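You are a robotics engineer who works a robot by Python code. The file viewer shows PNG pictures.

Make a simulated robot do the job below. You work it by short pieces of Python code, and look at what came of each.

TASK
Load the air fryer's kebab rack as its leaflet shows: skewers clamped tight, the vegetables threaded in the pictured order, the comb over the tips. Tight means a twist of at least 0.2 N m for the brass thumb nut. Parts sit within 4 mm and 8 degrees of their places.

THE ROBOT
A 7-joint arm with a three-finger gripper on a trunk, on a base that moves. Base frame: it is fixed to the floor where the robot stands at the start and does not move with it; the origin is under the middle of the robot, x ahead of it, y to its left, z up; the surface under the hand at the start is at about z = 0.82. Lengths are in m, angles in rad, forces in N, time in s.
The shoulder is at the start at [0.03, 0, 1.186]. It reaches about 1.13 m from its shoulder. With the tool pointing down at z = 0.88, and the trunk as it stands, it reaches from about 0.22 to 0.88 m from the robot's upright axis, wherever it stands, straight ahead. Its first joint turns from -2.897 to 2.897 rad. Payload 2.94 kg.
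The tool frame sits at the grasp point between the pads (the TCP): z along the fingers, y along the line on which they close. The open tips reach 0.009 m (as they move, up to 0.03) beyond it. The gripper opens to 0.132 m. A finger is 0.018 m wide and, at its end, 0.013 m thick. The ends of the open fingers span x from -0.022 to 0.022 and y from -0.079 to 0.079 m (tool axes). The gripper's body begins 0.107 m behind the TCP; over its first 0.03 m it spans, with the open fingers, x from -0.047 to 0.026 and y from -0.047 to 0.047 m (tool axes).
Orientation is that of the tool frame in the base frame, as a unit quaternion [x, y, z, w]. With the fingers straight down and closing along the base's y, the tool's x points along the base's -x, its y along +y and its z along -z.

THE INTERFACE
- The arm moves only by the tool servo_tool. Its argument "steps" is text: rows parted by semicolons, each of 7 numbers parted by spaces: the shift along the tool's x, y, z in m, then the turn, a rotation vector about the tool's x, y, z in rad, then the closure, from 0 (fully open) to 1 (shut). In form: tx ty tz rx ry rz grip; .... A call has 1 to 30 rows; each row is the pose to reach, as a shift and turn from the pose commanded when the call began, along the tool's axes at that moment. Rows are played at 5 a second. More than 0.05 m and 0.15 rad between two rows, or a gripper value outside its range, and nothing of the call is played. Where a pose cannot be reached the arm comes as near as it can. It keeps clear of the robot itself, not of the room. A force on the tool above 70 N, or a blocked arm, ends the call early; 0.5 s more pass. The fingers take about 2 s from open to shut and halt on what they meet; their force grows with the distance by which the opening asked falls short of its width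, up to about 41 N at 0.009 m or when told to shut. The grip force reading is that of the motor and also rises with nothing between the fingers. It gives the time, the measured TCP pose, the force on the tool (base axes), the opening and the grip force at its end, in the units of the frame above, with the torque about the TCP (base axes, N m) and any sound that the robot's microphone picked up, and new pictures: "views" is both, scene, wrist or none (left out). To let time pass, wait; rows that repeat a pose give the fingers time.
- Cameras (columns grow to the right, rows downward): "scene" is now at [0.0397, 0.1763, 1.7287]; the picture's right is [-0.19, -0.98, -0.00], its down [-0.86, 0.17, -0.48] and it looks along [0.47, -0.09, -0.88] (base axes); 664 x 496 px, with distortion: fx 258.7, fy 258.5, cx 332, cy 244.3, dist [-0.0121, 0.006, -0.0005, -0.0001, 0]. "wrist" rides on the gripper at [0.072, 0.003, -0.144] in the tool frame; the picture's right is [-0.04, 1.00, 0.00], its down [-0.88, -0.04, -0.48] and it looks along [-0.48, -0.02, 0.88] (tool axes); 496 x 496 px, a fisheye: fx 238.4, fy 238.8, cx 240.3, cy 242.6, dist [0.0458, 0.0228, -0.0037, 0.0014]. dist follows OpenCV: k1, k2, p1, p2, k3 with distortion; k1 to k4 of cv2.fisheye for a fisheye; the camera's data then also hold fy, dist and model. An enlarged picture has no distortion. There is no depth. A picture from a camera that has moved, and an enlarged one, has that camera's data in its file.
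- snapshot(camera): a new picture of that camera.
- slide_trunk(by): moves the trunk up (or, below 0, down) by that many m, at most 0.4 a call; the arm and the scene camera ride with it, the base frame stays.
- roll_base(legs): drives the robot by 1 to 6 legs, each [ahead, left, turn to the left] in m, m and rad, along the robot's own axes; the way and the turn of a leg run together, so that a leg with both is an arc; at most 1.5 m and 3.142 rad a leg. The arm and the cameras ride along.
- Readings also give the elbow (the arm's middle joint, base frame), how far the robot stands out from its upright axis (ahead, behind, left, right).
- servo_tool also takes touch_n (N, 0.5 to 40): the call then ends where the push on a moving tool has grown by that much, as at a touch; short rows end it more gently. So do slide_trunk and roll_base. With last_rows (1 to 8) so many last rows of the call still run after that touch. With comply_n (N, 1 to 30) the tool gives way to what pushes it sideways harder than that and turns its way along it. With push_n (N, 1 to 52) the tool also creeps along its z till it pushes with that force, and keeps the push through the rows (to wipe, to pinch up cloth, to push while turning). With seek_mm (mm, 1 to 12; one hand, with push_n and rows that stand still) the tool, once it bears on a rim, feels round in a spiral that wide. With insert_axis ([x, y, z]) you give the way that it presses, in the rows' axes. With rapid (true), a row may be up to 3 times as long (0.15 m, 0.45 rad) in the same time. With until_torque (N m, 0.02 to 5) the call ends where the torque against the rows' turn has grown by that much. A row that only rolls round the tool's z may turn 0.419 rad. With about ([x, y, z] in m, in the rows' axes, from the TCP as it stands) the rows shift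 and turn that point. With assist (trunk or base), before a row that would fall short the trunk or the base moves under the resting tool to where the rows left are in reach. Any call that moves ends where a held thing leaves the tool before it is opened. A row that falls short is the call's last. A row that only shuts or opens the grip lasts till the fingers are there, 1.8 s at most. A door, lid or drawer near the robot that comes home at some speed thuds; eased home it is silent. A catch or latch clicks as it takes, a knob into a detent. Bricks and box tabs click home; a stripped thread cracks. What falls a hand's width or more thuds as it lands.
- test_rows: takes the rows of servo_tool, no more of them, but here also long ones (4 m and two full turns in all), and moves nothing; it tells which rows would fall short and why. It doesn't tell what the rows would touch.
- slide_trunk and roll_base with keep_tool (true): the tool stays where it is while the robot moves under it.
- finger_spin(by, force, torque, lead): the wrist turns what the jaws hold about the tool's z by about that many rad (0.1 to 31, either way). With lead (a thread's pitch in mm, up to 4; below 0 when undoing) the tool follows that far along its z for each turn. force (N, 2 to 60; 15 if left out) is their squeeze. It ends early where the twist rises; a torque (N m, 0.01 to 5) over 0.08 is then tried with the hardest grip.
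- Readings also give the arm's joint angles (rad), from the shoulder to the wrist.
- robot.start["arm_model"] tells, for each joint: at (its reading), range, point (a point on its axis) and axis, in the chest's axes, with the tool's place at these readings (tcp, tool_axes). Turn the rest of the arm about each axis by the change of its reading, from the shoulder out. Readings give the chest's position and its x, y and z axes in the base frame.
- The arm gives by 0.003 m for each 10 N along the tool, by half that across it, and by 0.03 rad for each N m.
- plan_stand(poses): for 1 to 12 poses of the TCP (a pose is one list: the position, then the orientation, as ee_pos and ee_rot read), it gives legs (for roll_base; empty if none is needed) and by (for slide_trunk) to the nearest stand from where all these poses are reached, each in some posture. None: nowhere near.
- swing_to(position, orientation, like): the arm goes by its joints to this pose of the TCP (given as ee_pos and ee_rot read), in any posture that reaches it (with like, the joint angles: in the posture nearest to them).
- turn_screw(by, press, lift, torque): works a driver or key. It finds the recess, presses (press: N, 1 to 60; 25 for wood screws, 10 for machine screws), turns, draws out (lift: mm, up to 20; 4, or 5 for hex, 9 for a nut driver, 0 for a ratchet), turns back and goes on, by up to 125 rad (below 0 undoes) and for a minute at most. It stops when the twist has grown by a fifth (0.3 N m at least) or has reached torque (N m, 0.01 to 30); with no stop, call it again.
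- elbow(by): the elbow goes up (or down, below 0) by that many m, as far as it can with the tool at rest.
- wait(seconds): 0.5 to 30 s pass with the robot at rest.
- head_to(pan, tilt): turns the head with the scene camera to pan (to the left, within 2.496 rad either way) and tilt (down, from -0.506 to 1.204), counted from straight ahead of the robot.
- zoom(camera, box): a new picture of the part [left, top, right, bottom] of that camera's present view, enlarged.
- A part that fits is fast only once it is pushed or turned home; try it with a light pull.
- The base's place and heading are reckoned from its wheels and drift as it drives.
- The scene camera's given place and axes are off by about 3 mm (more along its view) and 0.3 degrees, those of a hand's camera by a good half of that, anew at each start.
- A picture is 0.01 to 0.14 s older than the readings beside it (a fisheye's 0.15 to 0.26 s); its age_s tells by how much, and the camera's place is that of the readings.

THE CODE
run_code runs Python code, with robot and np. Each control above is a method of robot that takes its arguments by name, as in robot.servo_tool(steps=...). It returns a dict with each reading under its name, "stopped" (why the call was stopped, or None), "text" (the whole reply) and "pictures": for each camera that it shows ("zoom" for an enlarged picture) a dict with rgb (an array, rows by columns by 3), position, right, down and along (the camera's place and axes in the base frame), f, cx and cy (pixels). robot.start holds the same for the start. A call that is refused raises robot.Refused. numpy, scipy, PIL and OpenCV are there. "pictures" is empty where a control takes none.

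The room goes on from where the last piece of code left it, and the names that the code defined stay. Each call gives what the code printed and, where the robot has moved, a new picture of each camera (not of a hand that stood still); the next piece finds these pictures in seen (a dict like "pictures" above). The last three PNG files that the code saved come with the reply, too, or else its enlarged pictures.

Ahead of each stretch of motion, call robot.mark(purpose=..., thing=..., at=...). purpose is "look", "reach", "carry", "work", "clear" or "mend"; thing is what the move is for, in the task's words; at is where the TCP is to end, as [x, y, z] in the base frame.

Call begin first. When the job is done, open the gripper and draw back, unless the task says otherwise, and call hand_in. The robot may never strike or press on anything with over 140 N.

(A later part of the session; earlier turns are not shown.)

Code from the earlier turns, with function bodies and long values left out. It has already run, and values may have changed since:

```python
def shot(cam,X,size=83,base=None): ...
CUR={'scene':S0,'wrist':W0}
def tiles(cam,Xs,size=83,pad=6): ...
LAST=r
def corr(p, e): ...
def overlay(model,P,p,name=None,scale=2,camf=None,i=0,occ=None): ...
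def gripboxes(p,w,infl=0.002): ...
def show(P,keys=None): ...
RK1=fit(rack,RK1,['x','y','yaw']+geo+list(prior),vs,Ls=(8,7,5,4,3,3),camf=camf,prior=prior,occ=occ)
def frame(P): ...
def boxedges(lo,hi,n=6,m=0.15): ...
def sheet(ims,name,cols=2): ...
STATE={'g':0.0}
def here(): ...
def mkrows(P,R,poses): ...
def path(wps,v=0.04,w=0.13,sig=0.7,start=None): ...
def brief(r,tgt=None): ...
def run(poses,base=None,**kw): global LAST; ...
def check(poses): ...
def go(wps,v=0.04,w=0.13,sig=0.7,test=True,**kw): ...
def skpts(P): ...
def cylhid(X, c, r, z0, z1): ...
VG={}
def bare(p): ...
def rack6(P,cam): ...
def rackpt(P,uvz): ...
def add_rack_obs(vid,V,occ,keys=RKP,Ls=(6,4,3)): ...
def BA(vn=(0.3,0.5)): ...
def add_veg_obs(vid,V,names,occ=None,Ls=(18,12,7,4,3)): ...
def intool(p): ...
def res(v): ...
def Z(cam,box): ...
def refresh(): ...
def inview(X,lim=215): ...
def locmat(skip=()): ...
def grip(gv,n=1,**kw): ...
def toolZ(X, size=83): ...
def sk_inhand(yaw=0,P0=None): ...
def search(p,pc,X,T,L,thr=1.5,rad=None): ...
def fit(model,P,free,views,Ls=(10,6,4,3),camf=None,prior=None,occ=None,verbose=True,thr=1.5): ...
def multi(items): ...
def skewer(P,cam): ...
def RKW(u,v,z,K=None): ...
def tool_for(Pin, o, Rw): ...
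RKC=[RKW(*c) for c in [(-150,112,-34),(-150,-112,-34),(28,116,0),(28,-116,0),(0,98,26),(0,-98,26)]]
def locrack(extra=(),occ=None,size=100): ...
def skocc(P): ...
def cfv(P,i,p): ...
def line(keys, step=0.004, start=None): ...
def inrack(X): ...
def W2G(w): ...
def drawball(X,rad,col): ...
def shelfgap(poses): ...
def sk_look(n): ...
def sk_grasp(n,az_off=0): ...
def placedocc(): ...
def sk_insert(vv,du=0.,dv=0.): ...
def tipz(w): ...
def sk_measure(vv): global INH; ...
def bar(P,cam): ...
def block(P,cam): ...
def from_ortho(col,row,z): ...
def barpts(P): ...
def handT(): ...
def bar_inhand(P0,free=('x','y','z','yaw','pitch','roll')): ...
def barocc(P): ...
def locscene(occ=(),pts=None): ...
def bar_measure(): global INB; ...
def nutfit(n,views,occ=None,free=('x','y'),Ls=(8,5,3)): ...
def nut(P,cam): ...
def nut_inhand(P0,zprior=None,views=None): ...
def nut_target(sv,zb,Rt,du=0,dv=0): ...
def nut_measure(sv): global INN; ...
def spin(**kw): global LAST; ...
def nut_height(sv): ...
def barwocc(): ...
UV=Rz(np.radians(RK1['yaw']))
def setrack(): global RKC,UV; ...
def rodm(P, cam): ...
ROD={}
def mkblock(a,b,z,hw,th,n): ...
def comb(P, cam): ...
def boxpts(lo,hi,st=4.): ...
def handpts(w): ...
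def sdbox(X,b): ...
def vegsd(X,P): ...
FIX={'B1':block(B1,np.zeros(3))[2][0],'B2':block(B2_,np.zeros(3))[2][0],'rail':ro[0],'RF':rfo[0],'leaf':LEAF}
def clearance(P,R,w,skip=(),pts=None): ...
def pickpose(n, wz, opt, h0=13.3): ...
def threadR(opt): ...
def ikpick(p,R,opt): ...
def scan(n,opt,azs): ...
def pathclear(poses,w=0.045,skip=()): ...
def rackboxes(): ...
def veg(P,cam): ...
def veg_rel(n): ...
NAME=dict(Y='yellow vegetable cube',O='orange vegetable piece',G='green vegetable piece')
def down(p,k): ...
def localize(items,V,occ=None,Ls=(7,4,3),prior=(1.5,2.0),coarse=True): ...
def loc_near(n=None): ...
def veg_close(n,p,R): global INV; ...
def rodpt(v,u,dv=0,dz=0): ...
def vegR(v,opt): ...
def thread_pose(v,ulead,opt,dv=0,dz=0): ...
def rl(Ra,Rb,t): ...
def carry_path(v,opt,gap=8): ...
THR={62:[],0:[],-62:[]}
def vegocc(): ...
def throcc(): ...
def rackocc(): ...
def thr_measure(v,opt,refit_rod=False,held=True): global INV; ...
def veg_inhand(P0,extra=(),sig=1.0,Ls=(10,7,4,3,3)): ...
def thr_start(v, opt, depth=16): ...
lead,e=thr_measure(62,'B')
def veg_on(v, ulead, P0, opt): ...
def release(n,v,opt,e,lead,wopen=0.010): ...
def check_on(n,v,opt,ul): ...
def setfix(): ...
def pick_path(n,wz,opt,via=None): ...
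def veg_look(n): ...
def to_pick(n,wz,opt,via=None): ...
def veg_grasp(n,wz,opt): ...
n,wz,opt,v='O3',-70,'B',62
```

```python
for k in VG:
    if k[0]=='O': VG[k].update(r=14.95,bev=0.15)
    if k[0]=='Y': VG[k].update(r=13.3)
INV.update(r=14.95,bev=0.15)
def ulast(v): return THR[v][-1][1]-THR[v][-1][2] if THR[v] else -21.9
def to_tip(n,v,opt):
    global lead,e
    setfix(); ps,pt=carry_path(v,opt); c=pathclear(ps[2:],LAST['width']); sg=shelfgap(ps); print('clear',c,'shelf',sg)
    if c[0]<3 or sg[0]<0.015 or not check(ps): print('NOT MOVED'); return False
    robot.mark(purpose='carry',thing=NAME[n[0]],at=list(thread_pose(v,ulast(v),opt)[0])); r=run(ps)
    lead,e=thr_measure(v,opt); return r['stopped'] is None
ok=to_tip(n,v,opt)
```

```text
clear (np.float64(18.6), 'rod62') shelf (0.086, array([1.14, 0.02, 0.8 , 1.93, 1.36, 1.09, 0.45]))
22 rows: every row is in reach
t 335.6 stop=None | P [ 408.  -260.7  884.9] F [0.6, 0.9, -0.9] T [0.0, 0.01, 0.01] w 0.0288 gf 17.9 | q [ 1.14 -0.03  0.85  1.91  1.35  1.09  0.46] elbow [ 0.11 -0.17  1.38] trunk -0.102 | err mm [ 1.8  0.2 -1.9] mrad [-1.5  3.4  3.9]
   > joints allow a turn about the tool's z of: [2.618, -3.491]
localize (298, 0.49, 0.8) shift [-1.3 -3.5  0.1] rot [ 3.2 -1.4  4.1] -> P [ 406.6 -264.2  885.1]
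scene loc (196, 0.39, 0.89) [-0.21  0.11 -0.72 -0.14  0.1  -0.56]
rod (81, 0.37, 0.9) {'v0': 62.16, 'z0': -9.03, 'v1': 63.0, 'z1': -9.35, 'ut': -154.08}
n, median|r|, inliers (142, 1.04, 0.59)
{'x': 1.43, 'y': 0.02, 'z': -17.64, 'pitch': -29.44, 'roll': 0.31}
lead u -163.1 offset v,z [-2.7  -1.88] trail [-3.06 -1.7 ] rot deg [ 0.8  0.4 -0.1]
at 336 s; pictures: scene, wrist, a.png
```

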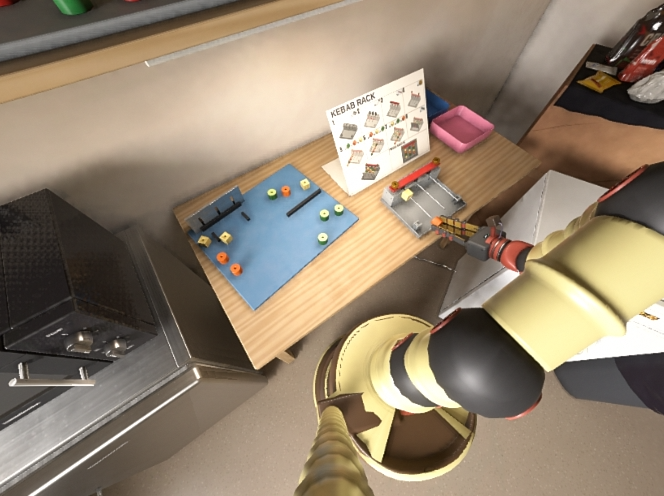

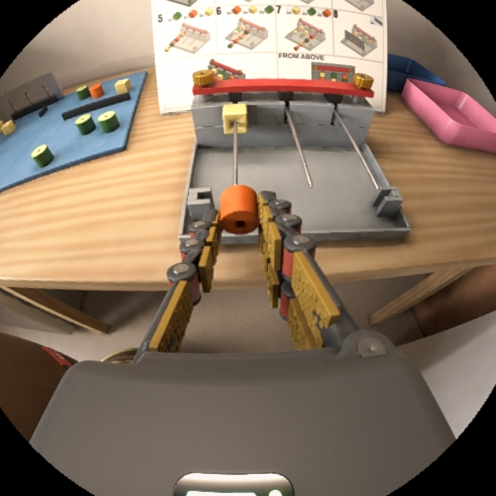

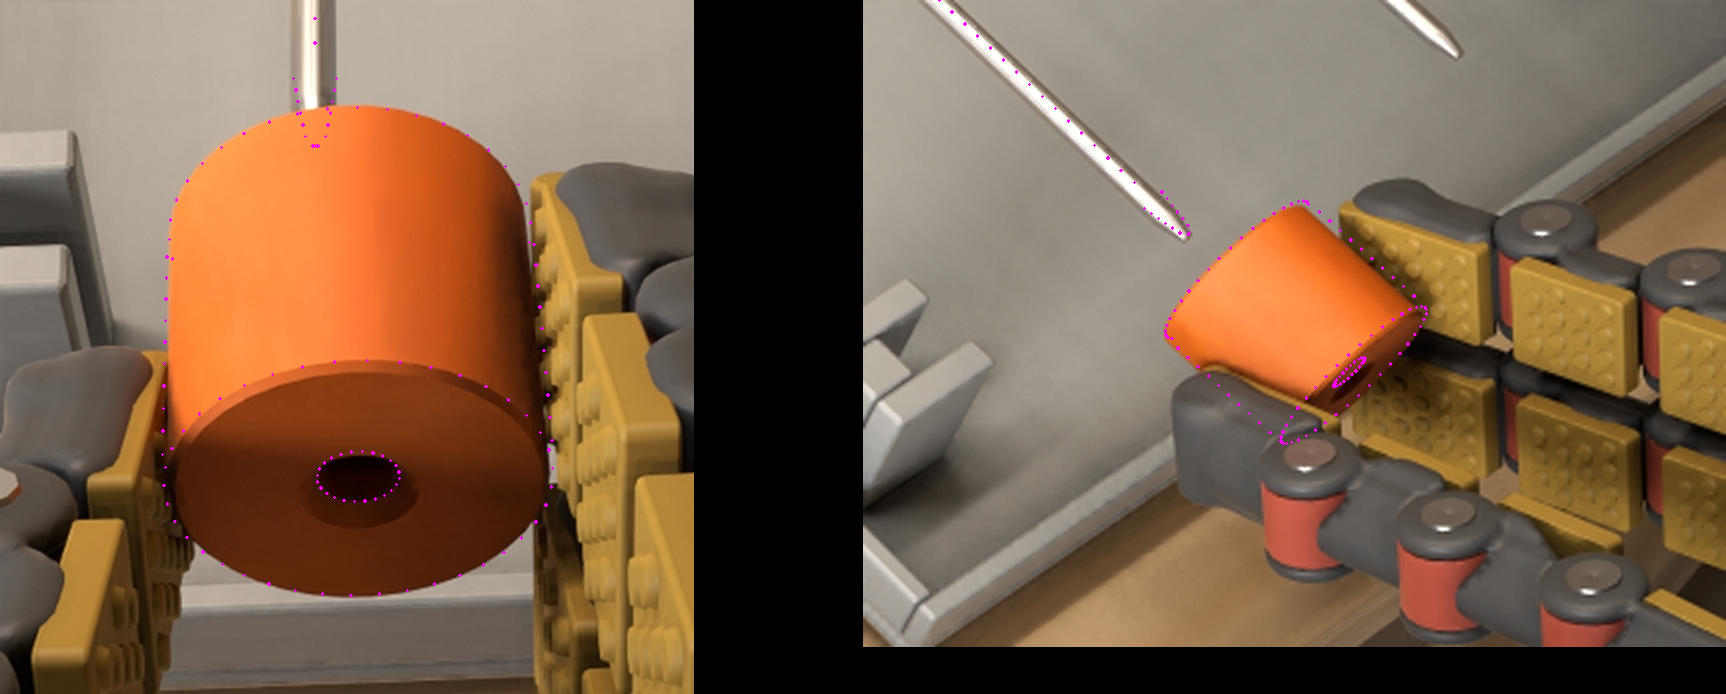

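```python
def thread(n,v,opt,dv=-0.6,dz=0.0):
    global lead,e
    Ph,Rh=here(); g=STATE['g']; ut=ROD[v]['ut']
    p1,Rt=thread_pose(v,max(lead[0]+2,ut-5),opt,dv*0.7,dz); p2,_=thread_pose(v,ut+10,opt,dv,dz); p3,_=thread_pose(v,ulast(v)+3,opt,dv*0.8,dz-0.3)
    ps=[((Ph+p1)/2,rl(Rh,Rt,.5),g),(p1,Rt,g)]+line([(p2,Rt,g)],0.004,start=(p1,Rt))+line([(p3,Rt,g)],0.0055,start=(p2,Rt))
    print(len(ps),'rows; clear',pathclear(ps,LAST['width'],skip=['thr%d'%v]))
    robot.mark(purpose='work',thing=NAME[n[0]],at=list(p3)); r=run(ps,touch_n=3); lead,e=thr_measure(v,opt)
    print('gap to the one before %.1f'%(ulast(v)-lead[0])); return abs(ulast(v)-lead[0])<1.6
ok=thread(n,v,opt)
```

```text
24 rows; clear (np.float64(9.3), 'guide1')
t 341.0 stop=stopped in row 23: the force on the tool changed by as much as was asked; the commanded pose now lies on the row's line, as far along as the tool got | P [ 499.9 -217.5  886.4] F [0.3, -0.9, -2.4] T [-0.01, 0.03, -0.04] w 0.0288 gf 18.0 | q [ 0.89 -0.02  0.87  1.87  1.6   1.    0.48] elbow [ 0.15 -0.15  1.38] trunk -0.102 | err mm [-13.3  -3.2   0.1] mrad [ 2.3 -4.1 -5.2]
   > joints allow a turn about the tool's z of: [2.618, -2.967]
   > stopped in row 23: the force on the tool changed by as much as was asked; the commanded pose now lies on the row's line, as far along as the tool got
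localize (246, 0.43, 0.76) shift [-1.7 -1.6  1.1] rot [4.1 0.1 0.2] -> P [ 498.2 -219.1  887.5]
scene loc (182, 0.42, 0.83) [-0.24  0.18 -0.59 -0.08  0.08 -0.43]
rod (20, 0.96, 0.6) {'v0': 62.65, 'z0': -8.95, 'v1': 62.69, 'z1': -8.73, 'ut': -154.08}
n, median|r|, inliers (136, 0.9, 0.59)
{'x': 0.88, 'y': -0.38, 'z': -18.15, 'pitch': -31.18, 'roll': 1.17}
lead u -60.8 offset v,z [0.92 1.19] trail [0.67 0.27] rot deg [ 0.6 -2.1 -0.2]
gap to the one before 12.4
at 341 s; pictures: scene, wrist, a.png
```

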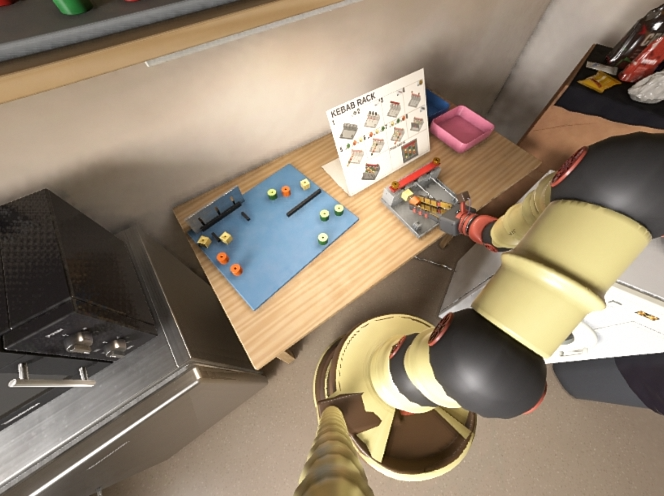

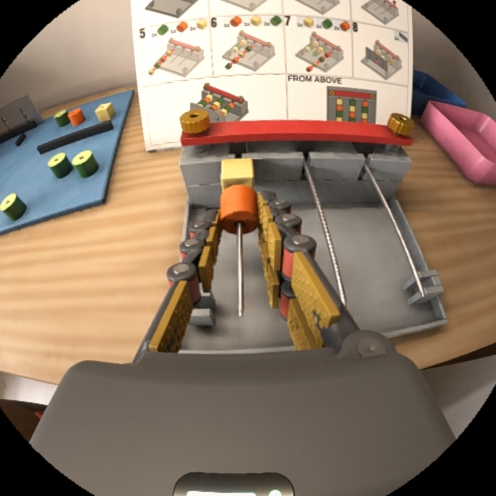

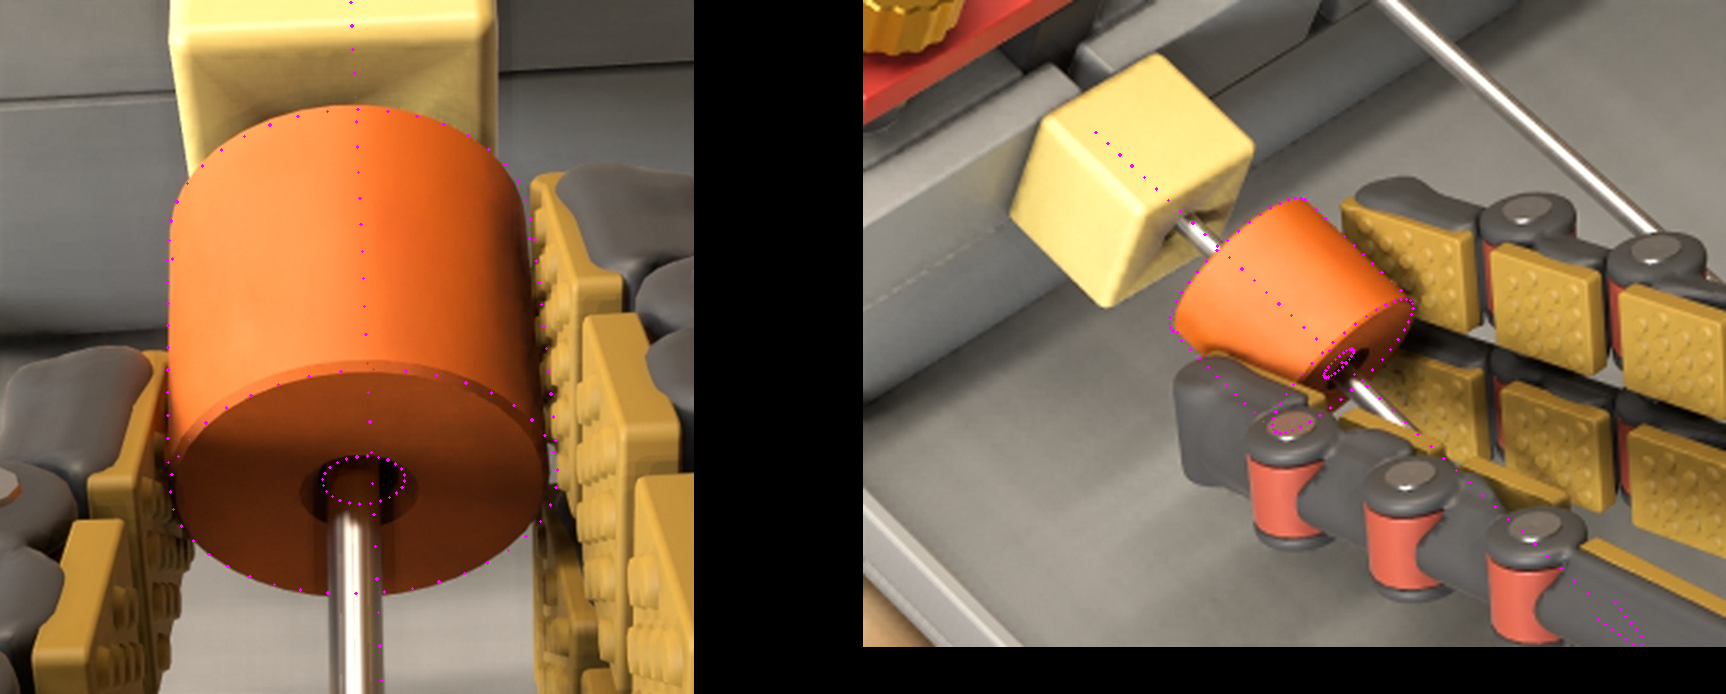

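```python
def push_home(n,v,opt,dv=0,dz=0,over=2.0):
    global lead,e
    Ph,Rh=here(); g=STATE['g']; a=-vegR(v,opt)[:,2]; d=ulast(v)-lead[0]+over
    p1=Ph+a*min(d/3,4)*1e-3+UV@np.array([0,dv,dz])*1e-3; p2=p1+a*(d-min(d/3,4))*1e-3
    r=run(line([(p1,Rh,g),(p2,Rh,g)],0.004),touch_n=4); lead,e=thr_measure(v,opt)
    print('gap to the one before %.1f'%(ulast(v)-lead[0])); return abs(ulast(v)-lead[0])<1.6
INV.update(x=1.4,y=0.0,z=-17.65,pitch=-29.6,roll=0.2)
ok=push_home(n,v,opt,-0.5,-1.3)
```

```text
t 342.8 stop=stopped in row 5: the force on the tool changed by as much as was asked; the commanded pose now lies on the row's line, as far along as the tool got | P [ 511.9 -214.5  886.4] F [0.5, -0.8, -1.0] T [-0.04, 0.03, 0.01] w 0.0288 gf 18.3 | q [ 0.86 -0.01  0.86  1.86  1.62  0.99  0.49] elbow [ 0.16 -0.15  1.38] trunk -0.102 | err mm [ 0.3 -0.7  0.2] mrad [-3.6 -1.   0.8]
   > joints allow a turn about the tool's z of: [2.618, -3.142]
   > stopped in row 5: the force on the tool changed by as much as was asked; the commanded pose now lies on the row's line, as far along as the tool got
localize (251, 0.51, 0.8) shift [-1.2 -0.5  0.7] rot [ 2.2  1.3 -0.8] -> P [ 510.6 -215.   887.1]
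scene loc (177, 0.49, 0.8) [-0.26  0.22 -0.69 -0.09  0.03 -0.58]
rod (39, 0.62, 0.64) {'v0': 62.17, 'z0': -9.13, 'v1': 62.68, 'z1': -9.62, 'ut': -154.08}
n, median|r|, inliers (142, 0.87, 0.59)
{'x': 1.33, 'y': 0.02, 'z': -17.49, 'pitch': -30.46, 'roll': 0.18}
lead u -48.1 offset v,z [-0.38  1.14] trail [-0.2   0.56] rot deg [-0.4 -1.3 -0.2]
gap to the one before -0.2
at 343 s; pictures: scene, wrist, a.png
```

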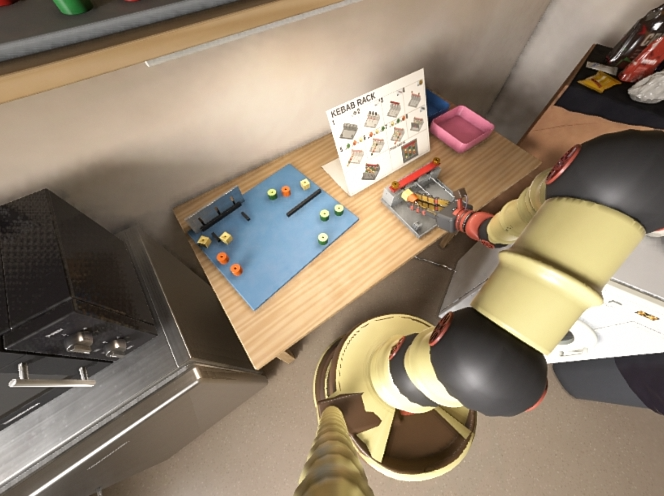

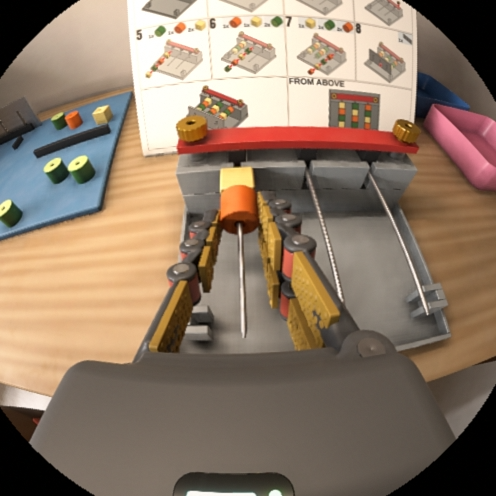

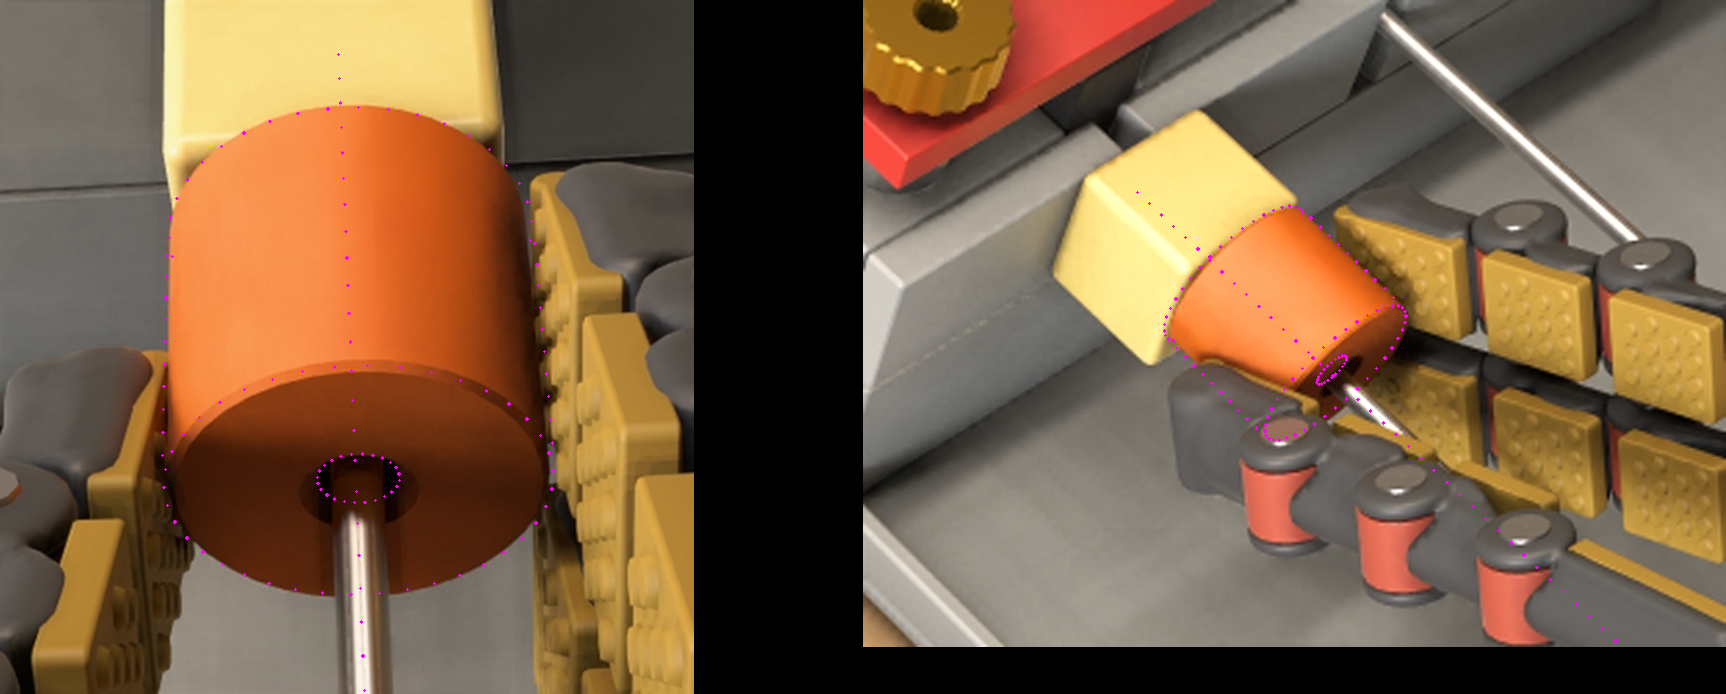

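```python
import inspect
release(n,v,opt,e,lead); print(THR)
```

```text
t 343.7 stop=None | P [ 512.5 -213.3  884.8] F [0.0, 0.2, 0.6] T [-0.01, 0.0, 0.01] w 0.0402 gf 0.3 | q [ 0.86 -0.01  0.87  1.86  1.62  0.99  0.49] elbow [ 0.16 -0.15  1.37] trunk -0.102 | err mm [ 2.   1.5 -1.1] mrad [-1.1 -1.1  1.5]
   > joints allow a turn about the tool's z of: [2.618, -3.142]
localize (248, 0.8, 0.65) shift [-2.2 -2.3 -0.1] rot [ 2.  -0.3  0.5] -> P [ 510.4 -215.5  884.8]
scene loc (175, 0.48, 0.81) [-0.25  0.18 -0.73 -0.08  0.06 -0.37]
n, median|r|, inliers (180, 0.87, 0.6)
O3 on skewer 62 lead u -49.1 {'x': -1.3, 'y': 0.43, 'z': 1.0}
{62: [('Y3', np.float64(-22.122741977558483), np.float64(26.229146469531827)), ('O3', np.float64(-49.10891868632423), np.float64(25.06148679231527))], 0: [], -62: []}
at 345 s; pictures: scene, wrist, a.png
```

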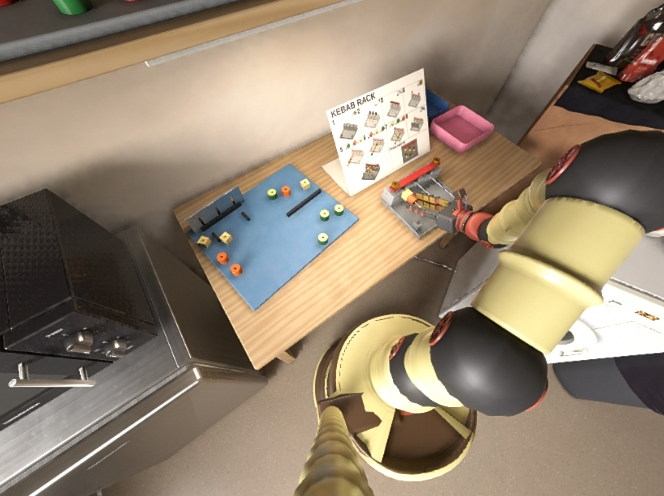

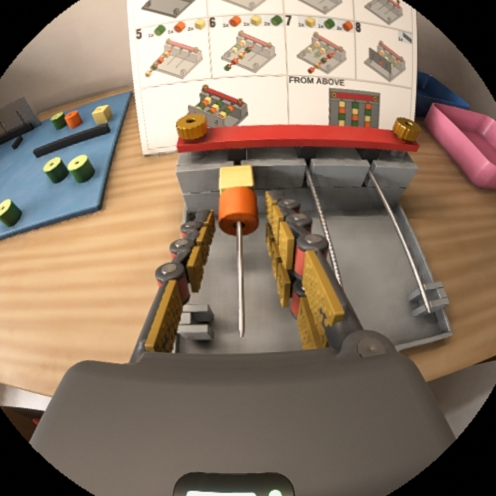

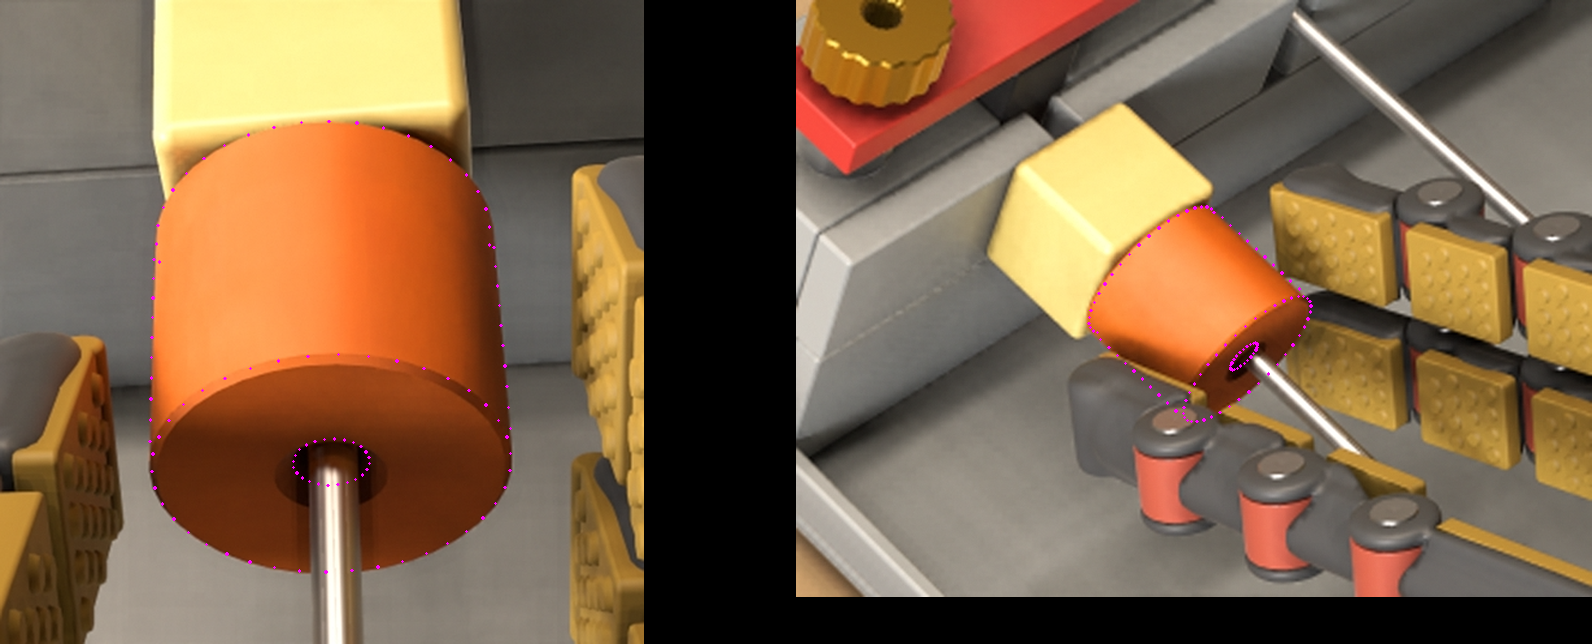

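```python
n,wz,opt,v='G4',-65,'B',62
ok=to_pick(n,wz,opt); print(ok)
```

```text
clear (np.float64(3.7), 'thr62') shelf (0.128, array([-0.59,  0.13,  0.35,  2.02, -0.7 ,  0.87,  2.25]))
21 rows: every row is in reach
t 349.9 stop=None | P [458.8 130.8 897.6] F [0.1, 0.6, -0.2] T [0.01, -0.01, -0.01] w 0.0450 gf 0.0 | q [-0.6   0.1   0.39  2.   -0.7   0.88  2.25] elbow [0.16 0.09 1.44] trunk -0.102 | err mm [ 1.2  1.9 -4.9] mrad [-2.3  5.6 -4.3]
   > joints allow a turn about the tool's z of: [0.698, -5.236]
localize (400, 0.38, 0.81) shift [0.7 1.  1.7] rot [-0.8 -1.3  0.3] -> P [459.5 131.8 899.3]
n, median|r|, inliers (104, 0.6, 0.73)
G4 change [-0.02, 0.01]
True
at 350 s; pictures: scene, wrist, a.png
```

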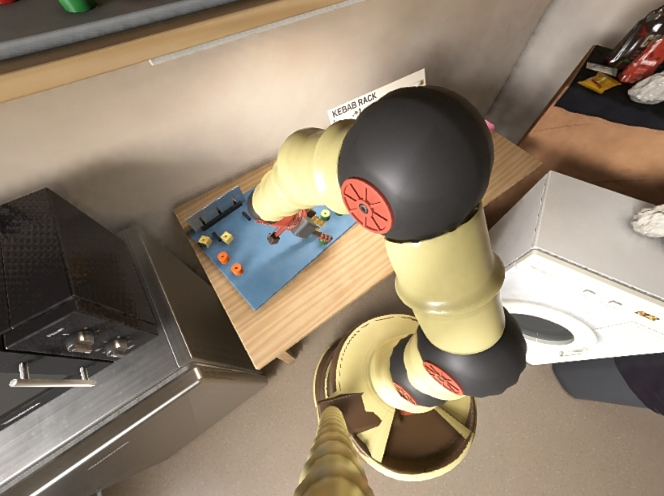

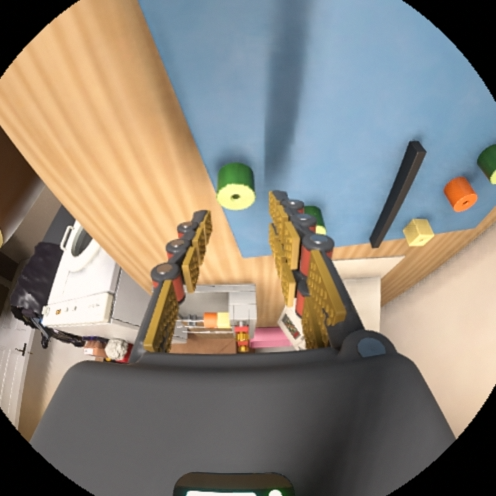

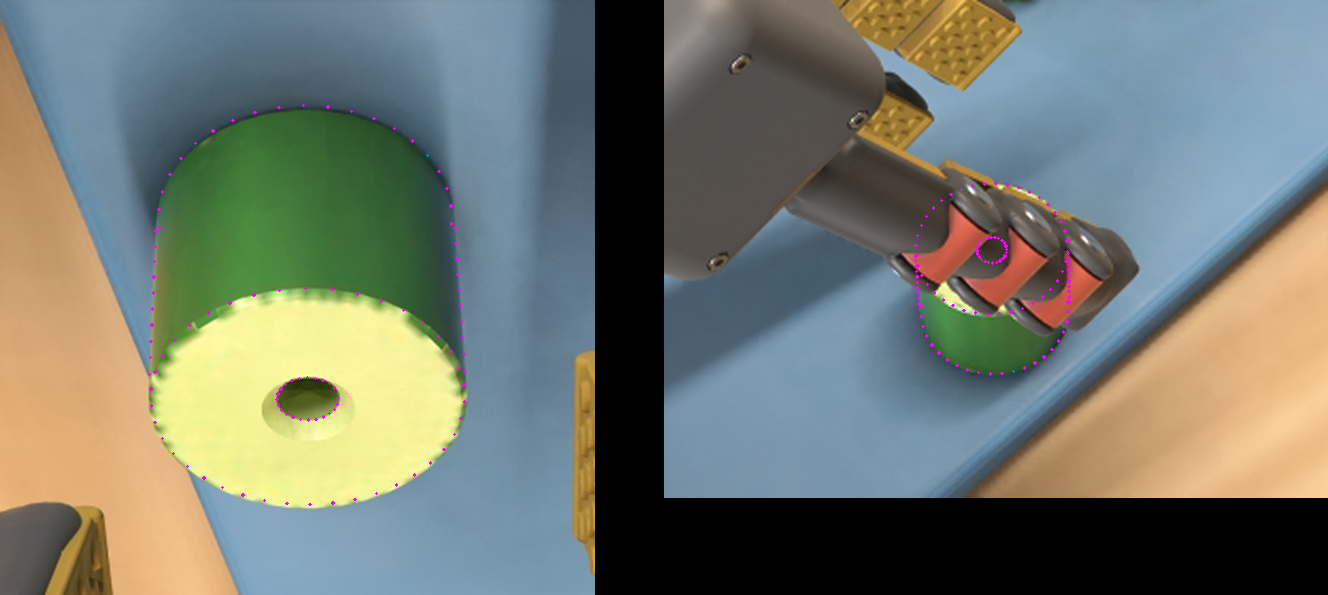

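```python
ok=veg_grasp(n,wz,opt); print(ok)
```

```text
clear at grip (np.float64(33.9), 'G2')
t 351.6 stop=None | P [458.1 128.1 870.4] F [-0.1, 0.2, -0.2] T [-0.02, 0.0, 0.0] w 0.0450 gf 0.1 | q [-0.6   0.12  0.44  2.   -0.75  0.82  2.32] elbow [0.18 0.1  1.43] trunk -0.102 | err mm [ 0.5 -0.8 -0.1] mrad [-6.7 -0.9  4.1]
   > joints allow a turn about the tool's z of: [0.698, -5.236]
localize (382, 0.66, 0.78) shift [-0.2  0.4  1.2] rot [-0.3 -0.8  0.7] -> P [458.  128.5 871.5]
left to go, world [-0.3474  0.395  -1.0847]
t 352.6 stop=None | P [458.  128.2 870.7] F [-0.6, 0.2, -0.4] T [0.0, 0.04, 0.0] w 0.0309 gf 16.2 | q [-0.6   0.12  0.44  2.   -0.75  0.82  2.31] elbow [0.18 0.1  1.43] trunk -0.102 | err mm [-0.  -0.3 -0.8] mrad [-0.7  1.9 -0.6]
   > mean force: [0.23, 0.05, -0.17]
   > joints allow a turn about the tool's z of: [0.698, -5.236]
localize (306, 0.52, 0.8) shift [-0.1 -0.1  0.1] rot [-0.3 -1.7  0.8] -> P [457.8 128.1 870.8]
{'x': 2.05, 'y': -0.12, 'z': -15.95, 'yaw': 0.08, 'pitch': -30.45, 'roll': -0.15}
n, median|r|, inliers (79, 0.57, 0.68)
{'x': 1.27, 'y': 0.05, 'z': -17.29, 'pitch': -29.47, 'roll': -0.28}
True
at 353 s; pictures: scene, wrist, a.png
```

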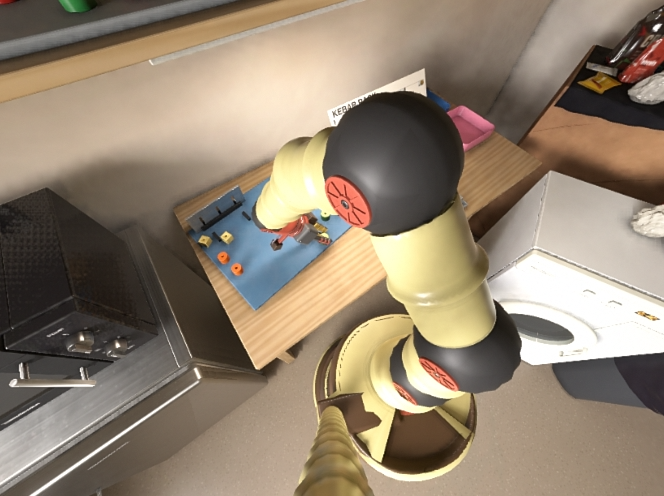

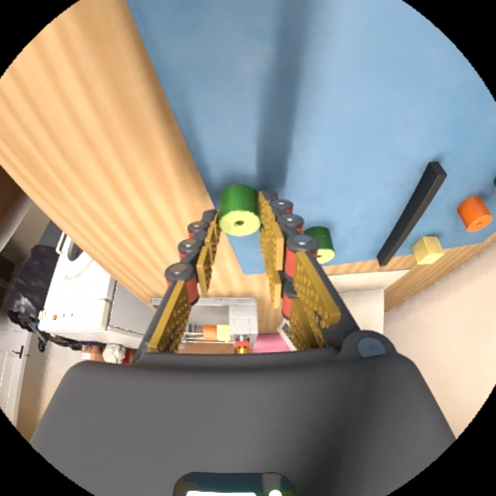

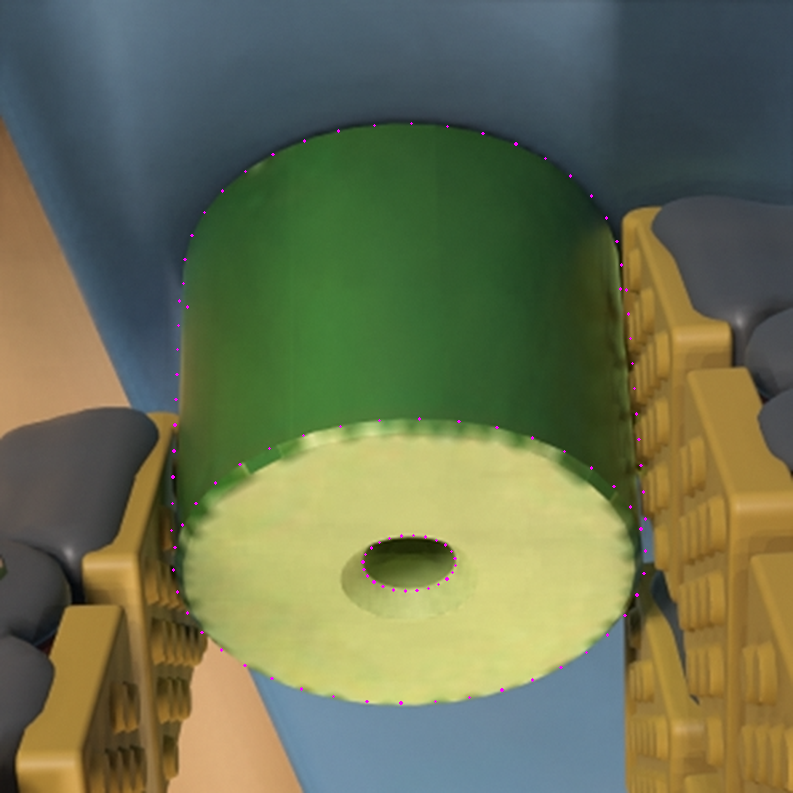

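```python
ok=to_tip(n,v,opt); print(ok)
```

```text
clear (np.float64(19.0), 'rim') shelf (0.128, array([1.14, 0.1 , 0.68, 2.  , 1.38, 1.09, 0.41]))
22 rows: every row is in reach
t 358.1 stop=None | P [ 405.8 -260.9  884.2] F [0.5, -0.6, 0.7] T [0.01, -0.01, 0.01] w 0.0309 gf 16.0 | q [1.15 0.07 0.72 1.99 1.38 1.09 0.41] elbow [ 0.11 -0.18  1.39] trunk -0.102 | err mm [-0.4  0.1 -2.4] mrad [ 6.4 -0.9 -4.7]
   > joints allow a turn about the tool's z of: [2.618, -3.665]
localize (286, 0.4, 0.77) shift [-1.8 -1.6  0.9] rot [ 3.  -0.8  1.7] -> P [ 404.  -262.5  885.1]
scene loc (198, 0.42, 0.86) [-0.14  0.14 -0.69 -0.18  0.05 -0.61]
rod (58, 0.4, 0.71) {'v0': 62.11, 'z0': -9.22, 'v1': 62.89, 'z1': -10.66, 'ut': -154.08}
n, median|r|, inliers (154, 0.88, 0.62)
{'x': 1.19, 'y': 0.05, 'z': -17.52, 'pitch': -29.46, 'roll': -0.01}
lead u -164.5 offset v,z [-0.36 -1.49] trail [-0.4  -1.62] rot deg [ 0.1 -0.3 -0.4]
True
at 358 s; pictures: scene, wrist, a.png
```

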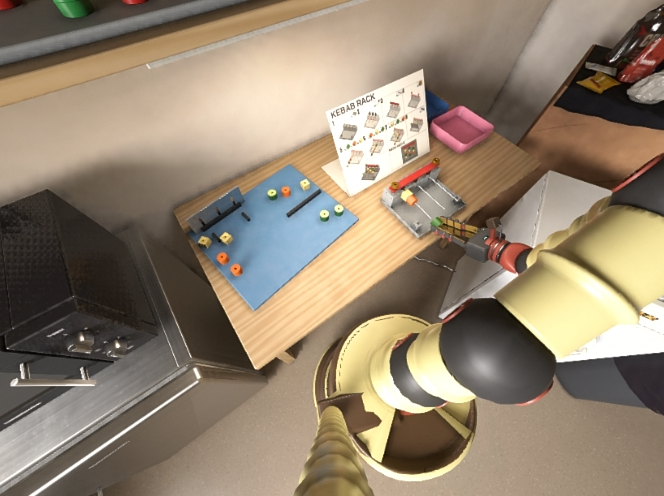

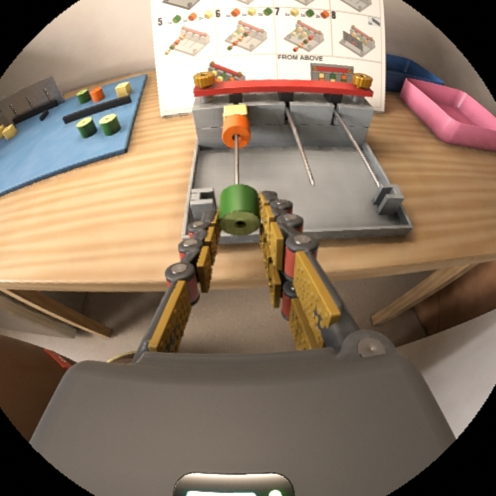

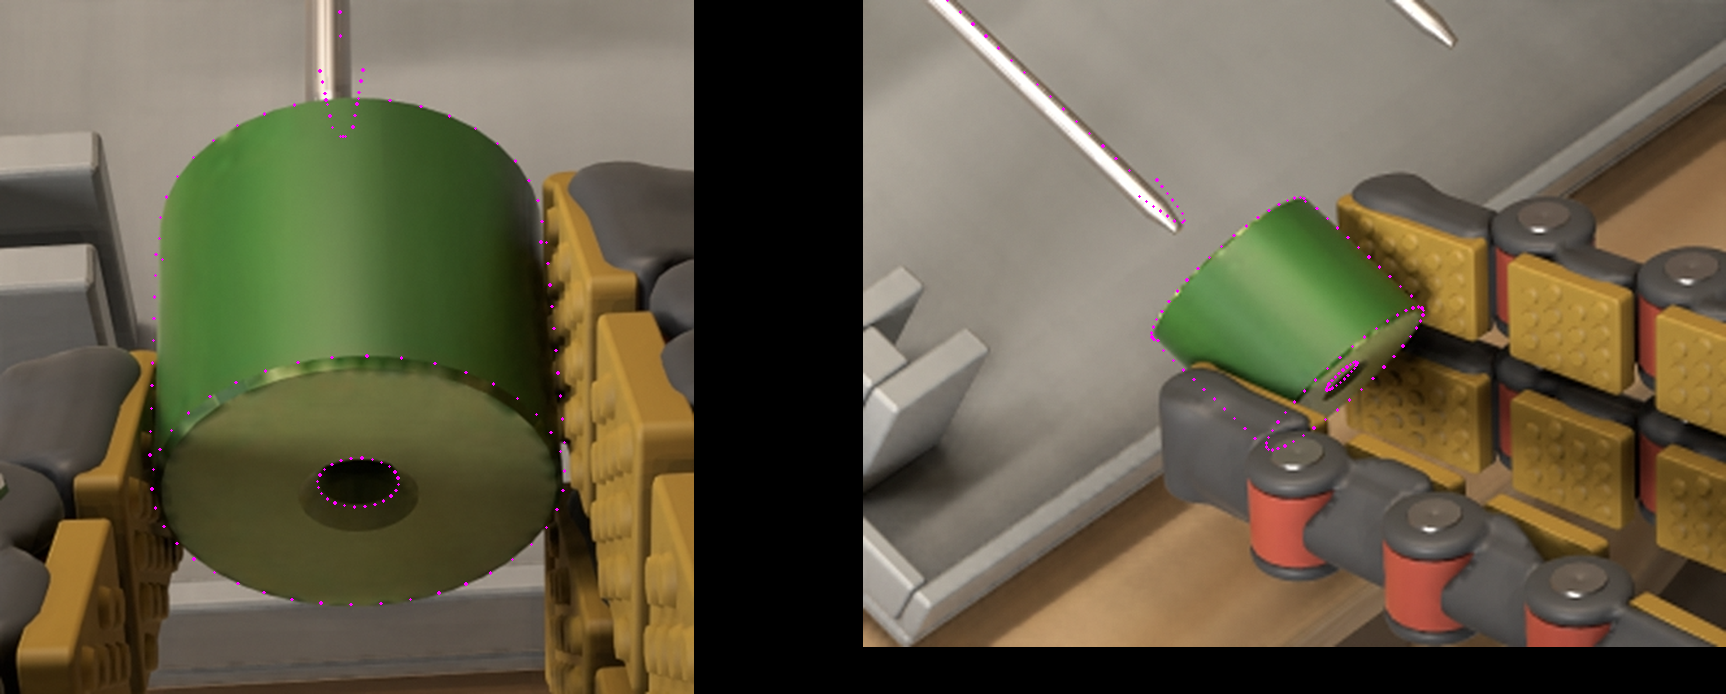

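```python
print(ROD)
lead,e=thr_measure(v,opt,refit_rod=True); lead,e=thr_measure(v,opt,refit_rod=True)
```

```text
{62: {'v0': np.float64(62.11345639135954), 'z0': np.float64(-9.073140423268299), 'v1': np.float64(62.78808462249869), 'z1': np.float64(-9.06271948188754), 'ut': np.float64(-154.07979804842375), '_sd': {'v0': 0.11, 'z0': 0.28, 'v1': 0.09, 'z1': 0.24}, '_q': (97, 0.23, 0.89)}, 0: {'v0': np.float64(0.04284411378988141), 'z0': -9.2, 'v1': np.float64(0.03456687882945504), 'z1': -9.2, 'ut': np.float64(-154.37666729260266), '_sd': {'v0': 0.09, 'z0': 0.22, 'v1': 0.08, 'z1': 0.17, 'ut': 0.16}, '_q': (107, 0.19, 0.87)}, -62: {'v0': np.float64(-62.52902003515331), 'z0': -9.2, 'v1': np.float64(-62.87999199433623), 'z1': -9.2, 'ut': np.float64(-154.86109793383582), '_sd': {'v0': 0.09, 'z0': 0.26, 'v1': 0.09, 'z1': 0.21, 'ut': 0.18}, '_q': (110, 0.19, 0.95)}}
localize (289, 0.46, 0.79) shift [-0.1 -0.1  0.2] rot [1.1 0.2 0.7] -> P [ 403.8 -262.6  885.3]
scene loc (197, 0.43, 0.86) [-0.14  0.14 -0.7  -0.19  0.05 -0.62]
rod (58, 0.37, 0.76) {'v0': 62.12, 'z0': -9.23, 'v1': 62.79, 'z1': -10.78, 'ut': -154.08}
n, median|r|, inliers (153, 0.89, 0.65)
{'x': 1.13, 'y': 0.06, 'z': -17.72, 'pitch': -29.49, 'roll': 0.03}
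lead u -164.5 offset v,z [-0.34  0.38] trail [-0.41  0.54] rot deg [ 0.2  0.4 -0.5]
localize (285, 0.44, 0.81) shift [ 0. -0.  0.] rot [ 0.2  0.1 -0. ] -> P [ 403.8 -262.6  885.3]
scene loc (198, 0.42, 0.86) [-0.14  0.14 -0.69 -0.18  0.05 -0.62]
rod (58, 0.32, 0.79) {'v0': 61.84, 'z0': -9.38, 'v1': 62.77, 'z1': -10.96, 'ut': -154.08}
n, median|r|, inliers (153, 0.9, 0.64)
{'x': 1.13, 'y': 0.05, 'z': -17.73, 'pitch': -29.47, 'roll': 0.05}
lead u -164.5 offset v,z [-0.36  0.55] trail [-0.49  0.72] rot deg [ 0.3  0.4 -0.5]
at 358 s; pictures: a.png
```

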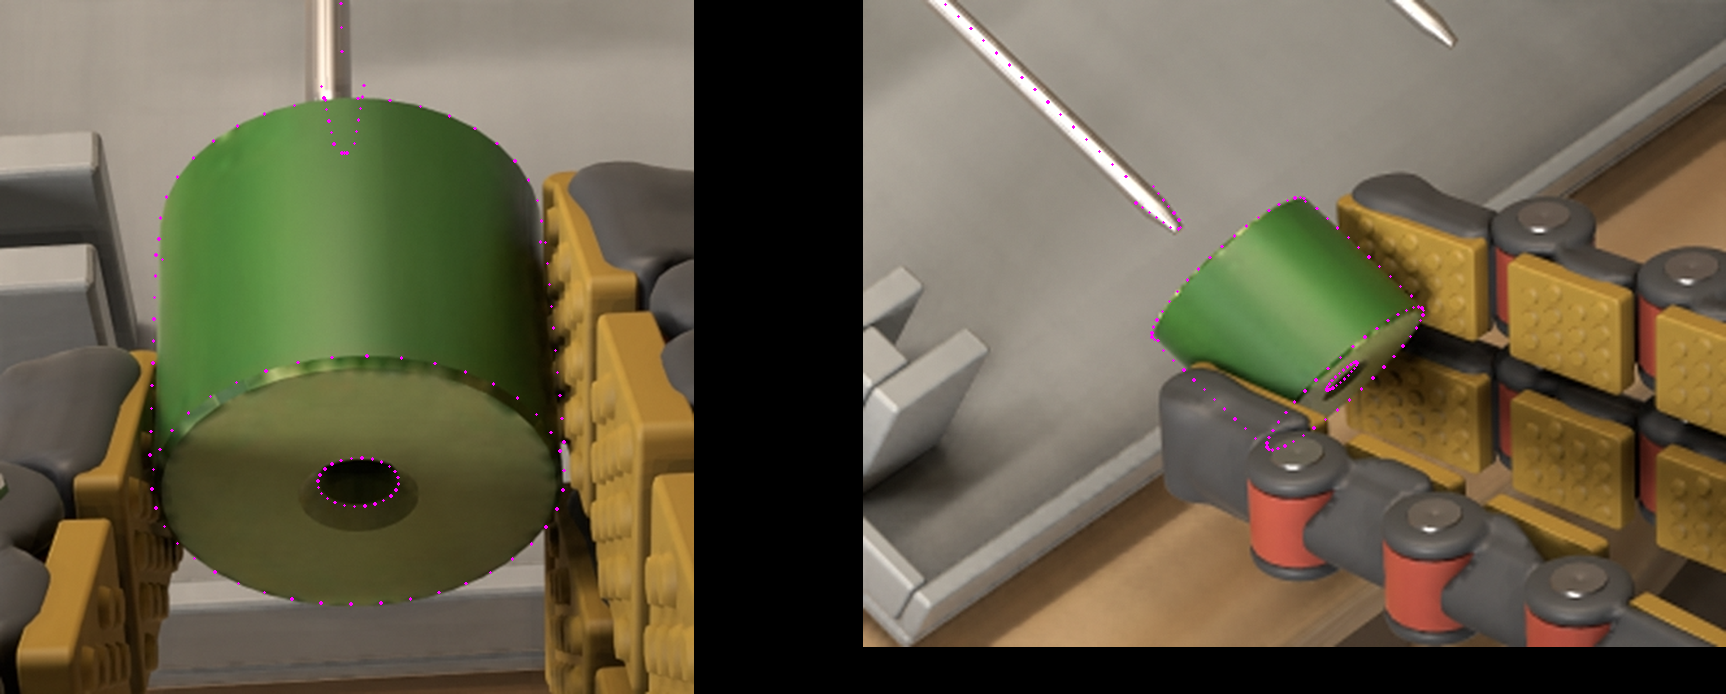

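```python
w=shot('wrist',rodpt(v,-115),70); overlay(multi([(rack6,RK1)]+[(rodm,ROD[k]) for k in ROD]),{},w,'a.png',scale=1.6)
w2=shot('wrist',RKW(-80,0,-10),200); overlay(multi([(rack6,RK1)]+[(rodm,ROD[k]) for k in ROD]),{},w2,'b.png',scale=1.6)
```

```text
at 358 s; pictures: a.png, b.png
```

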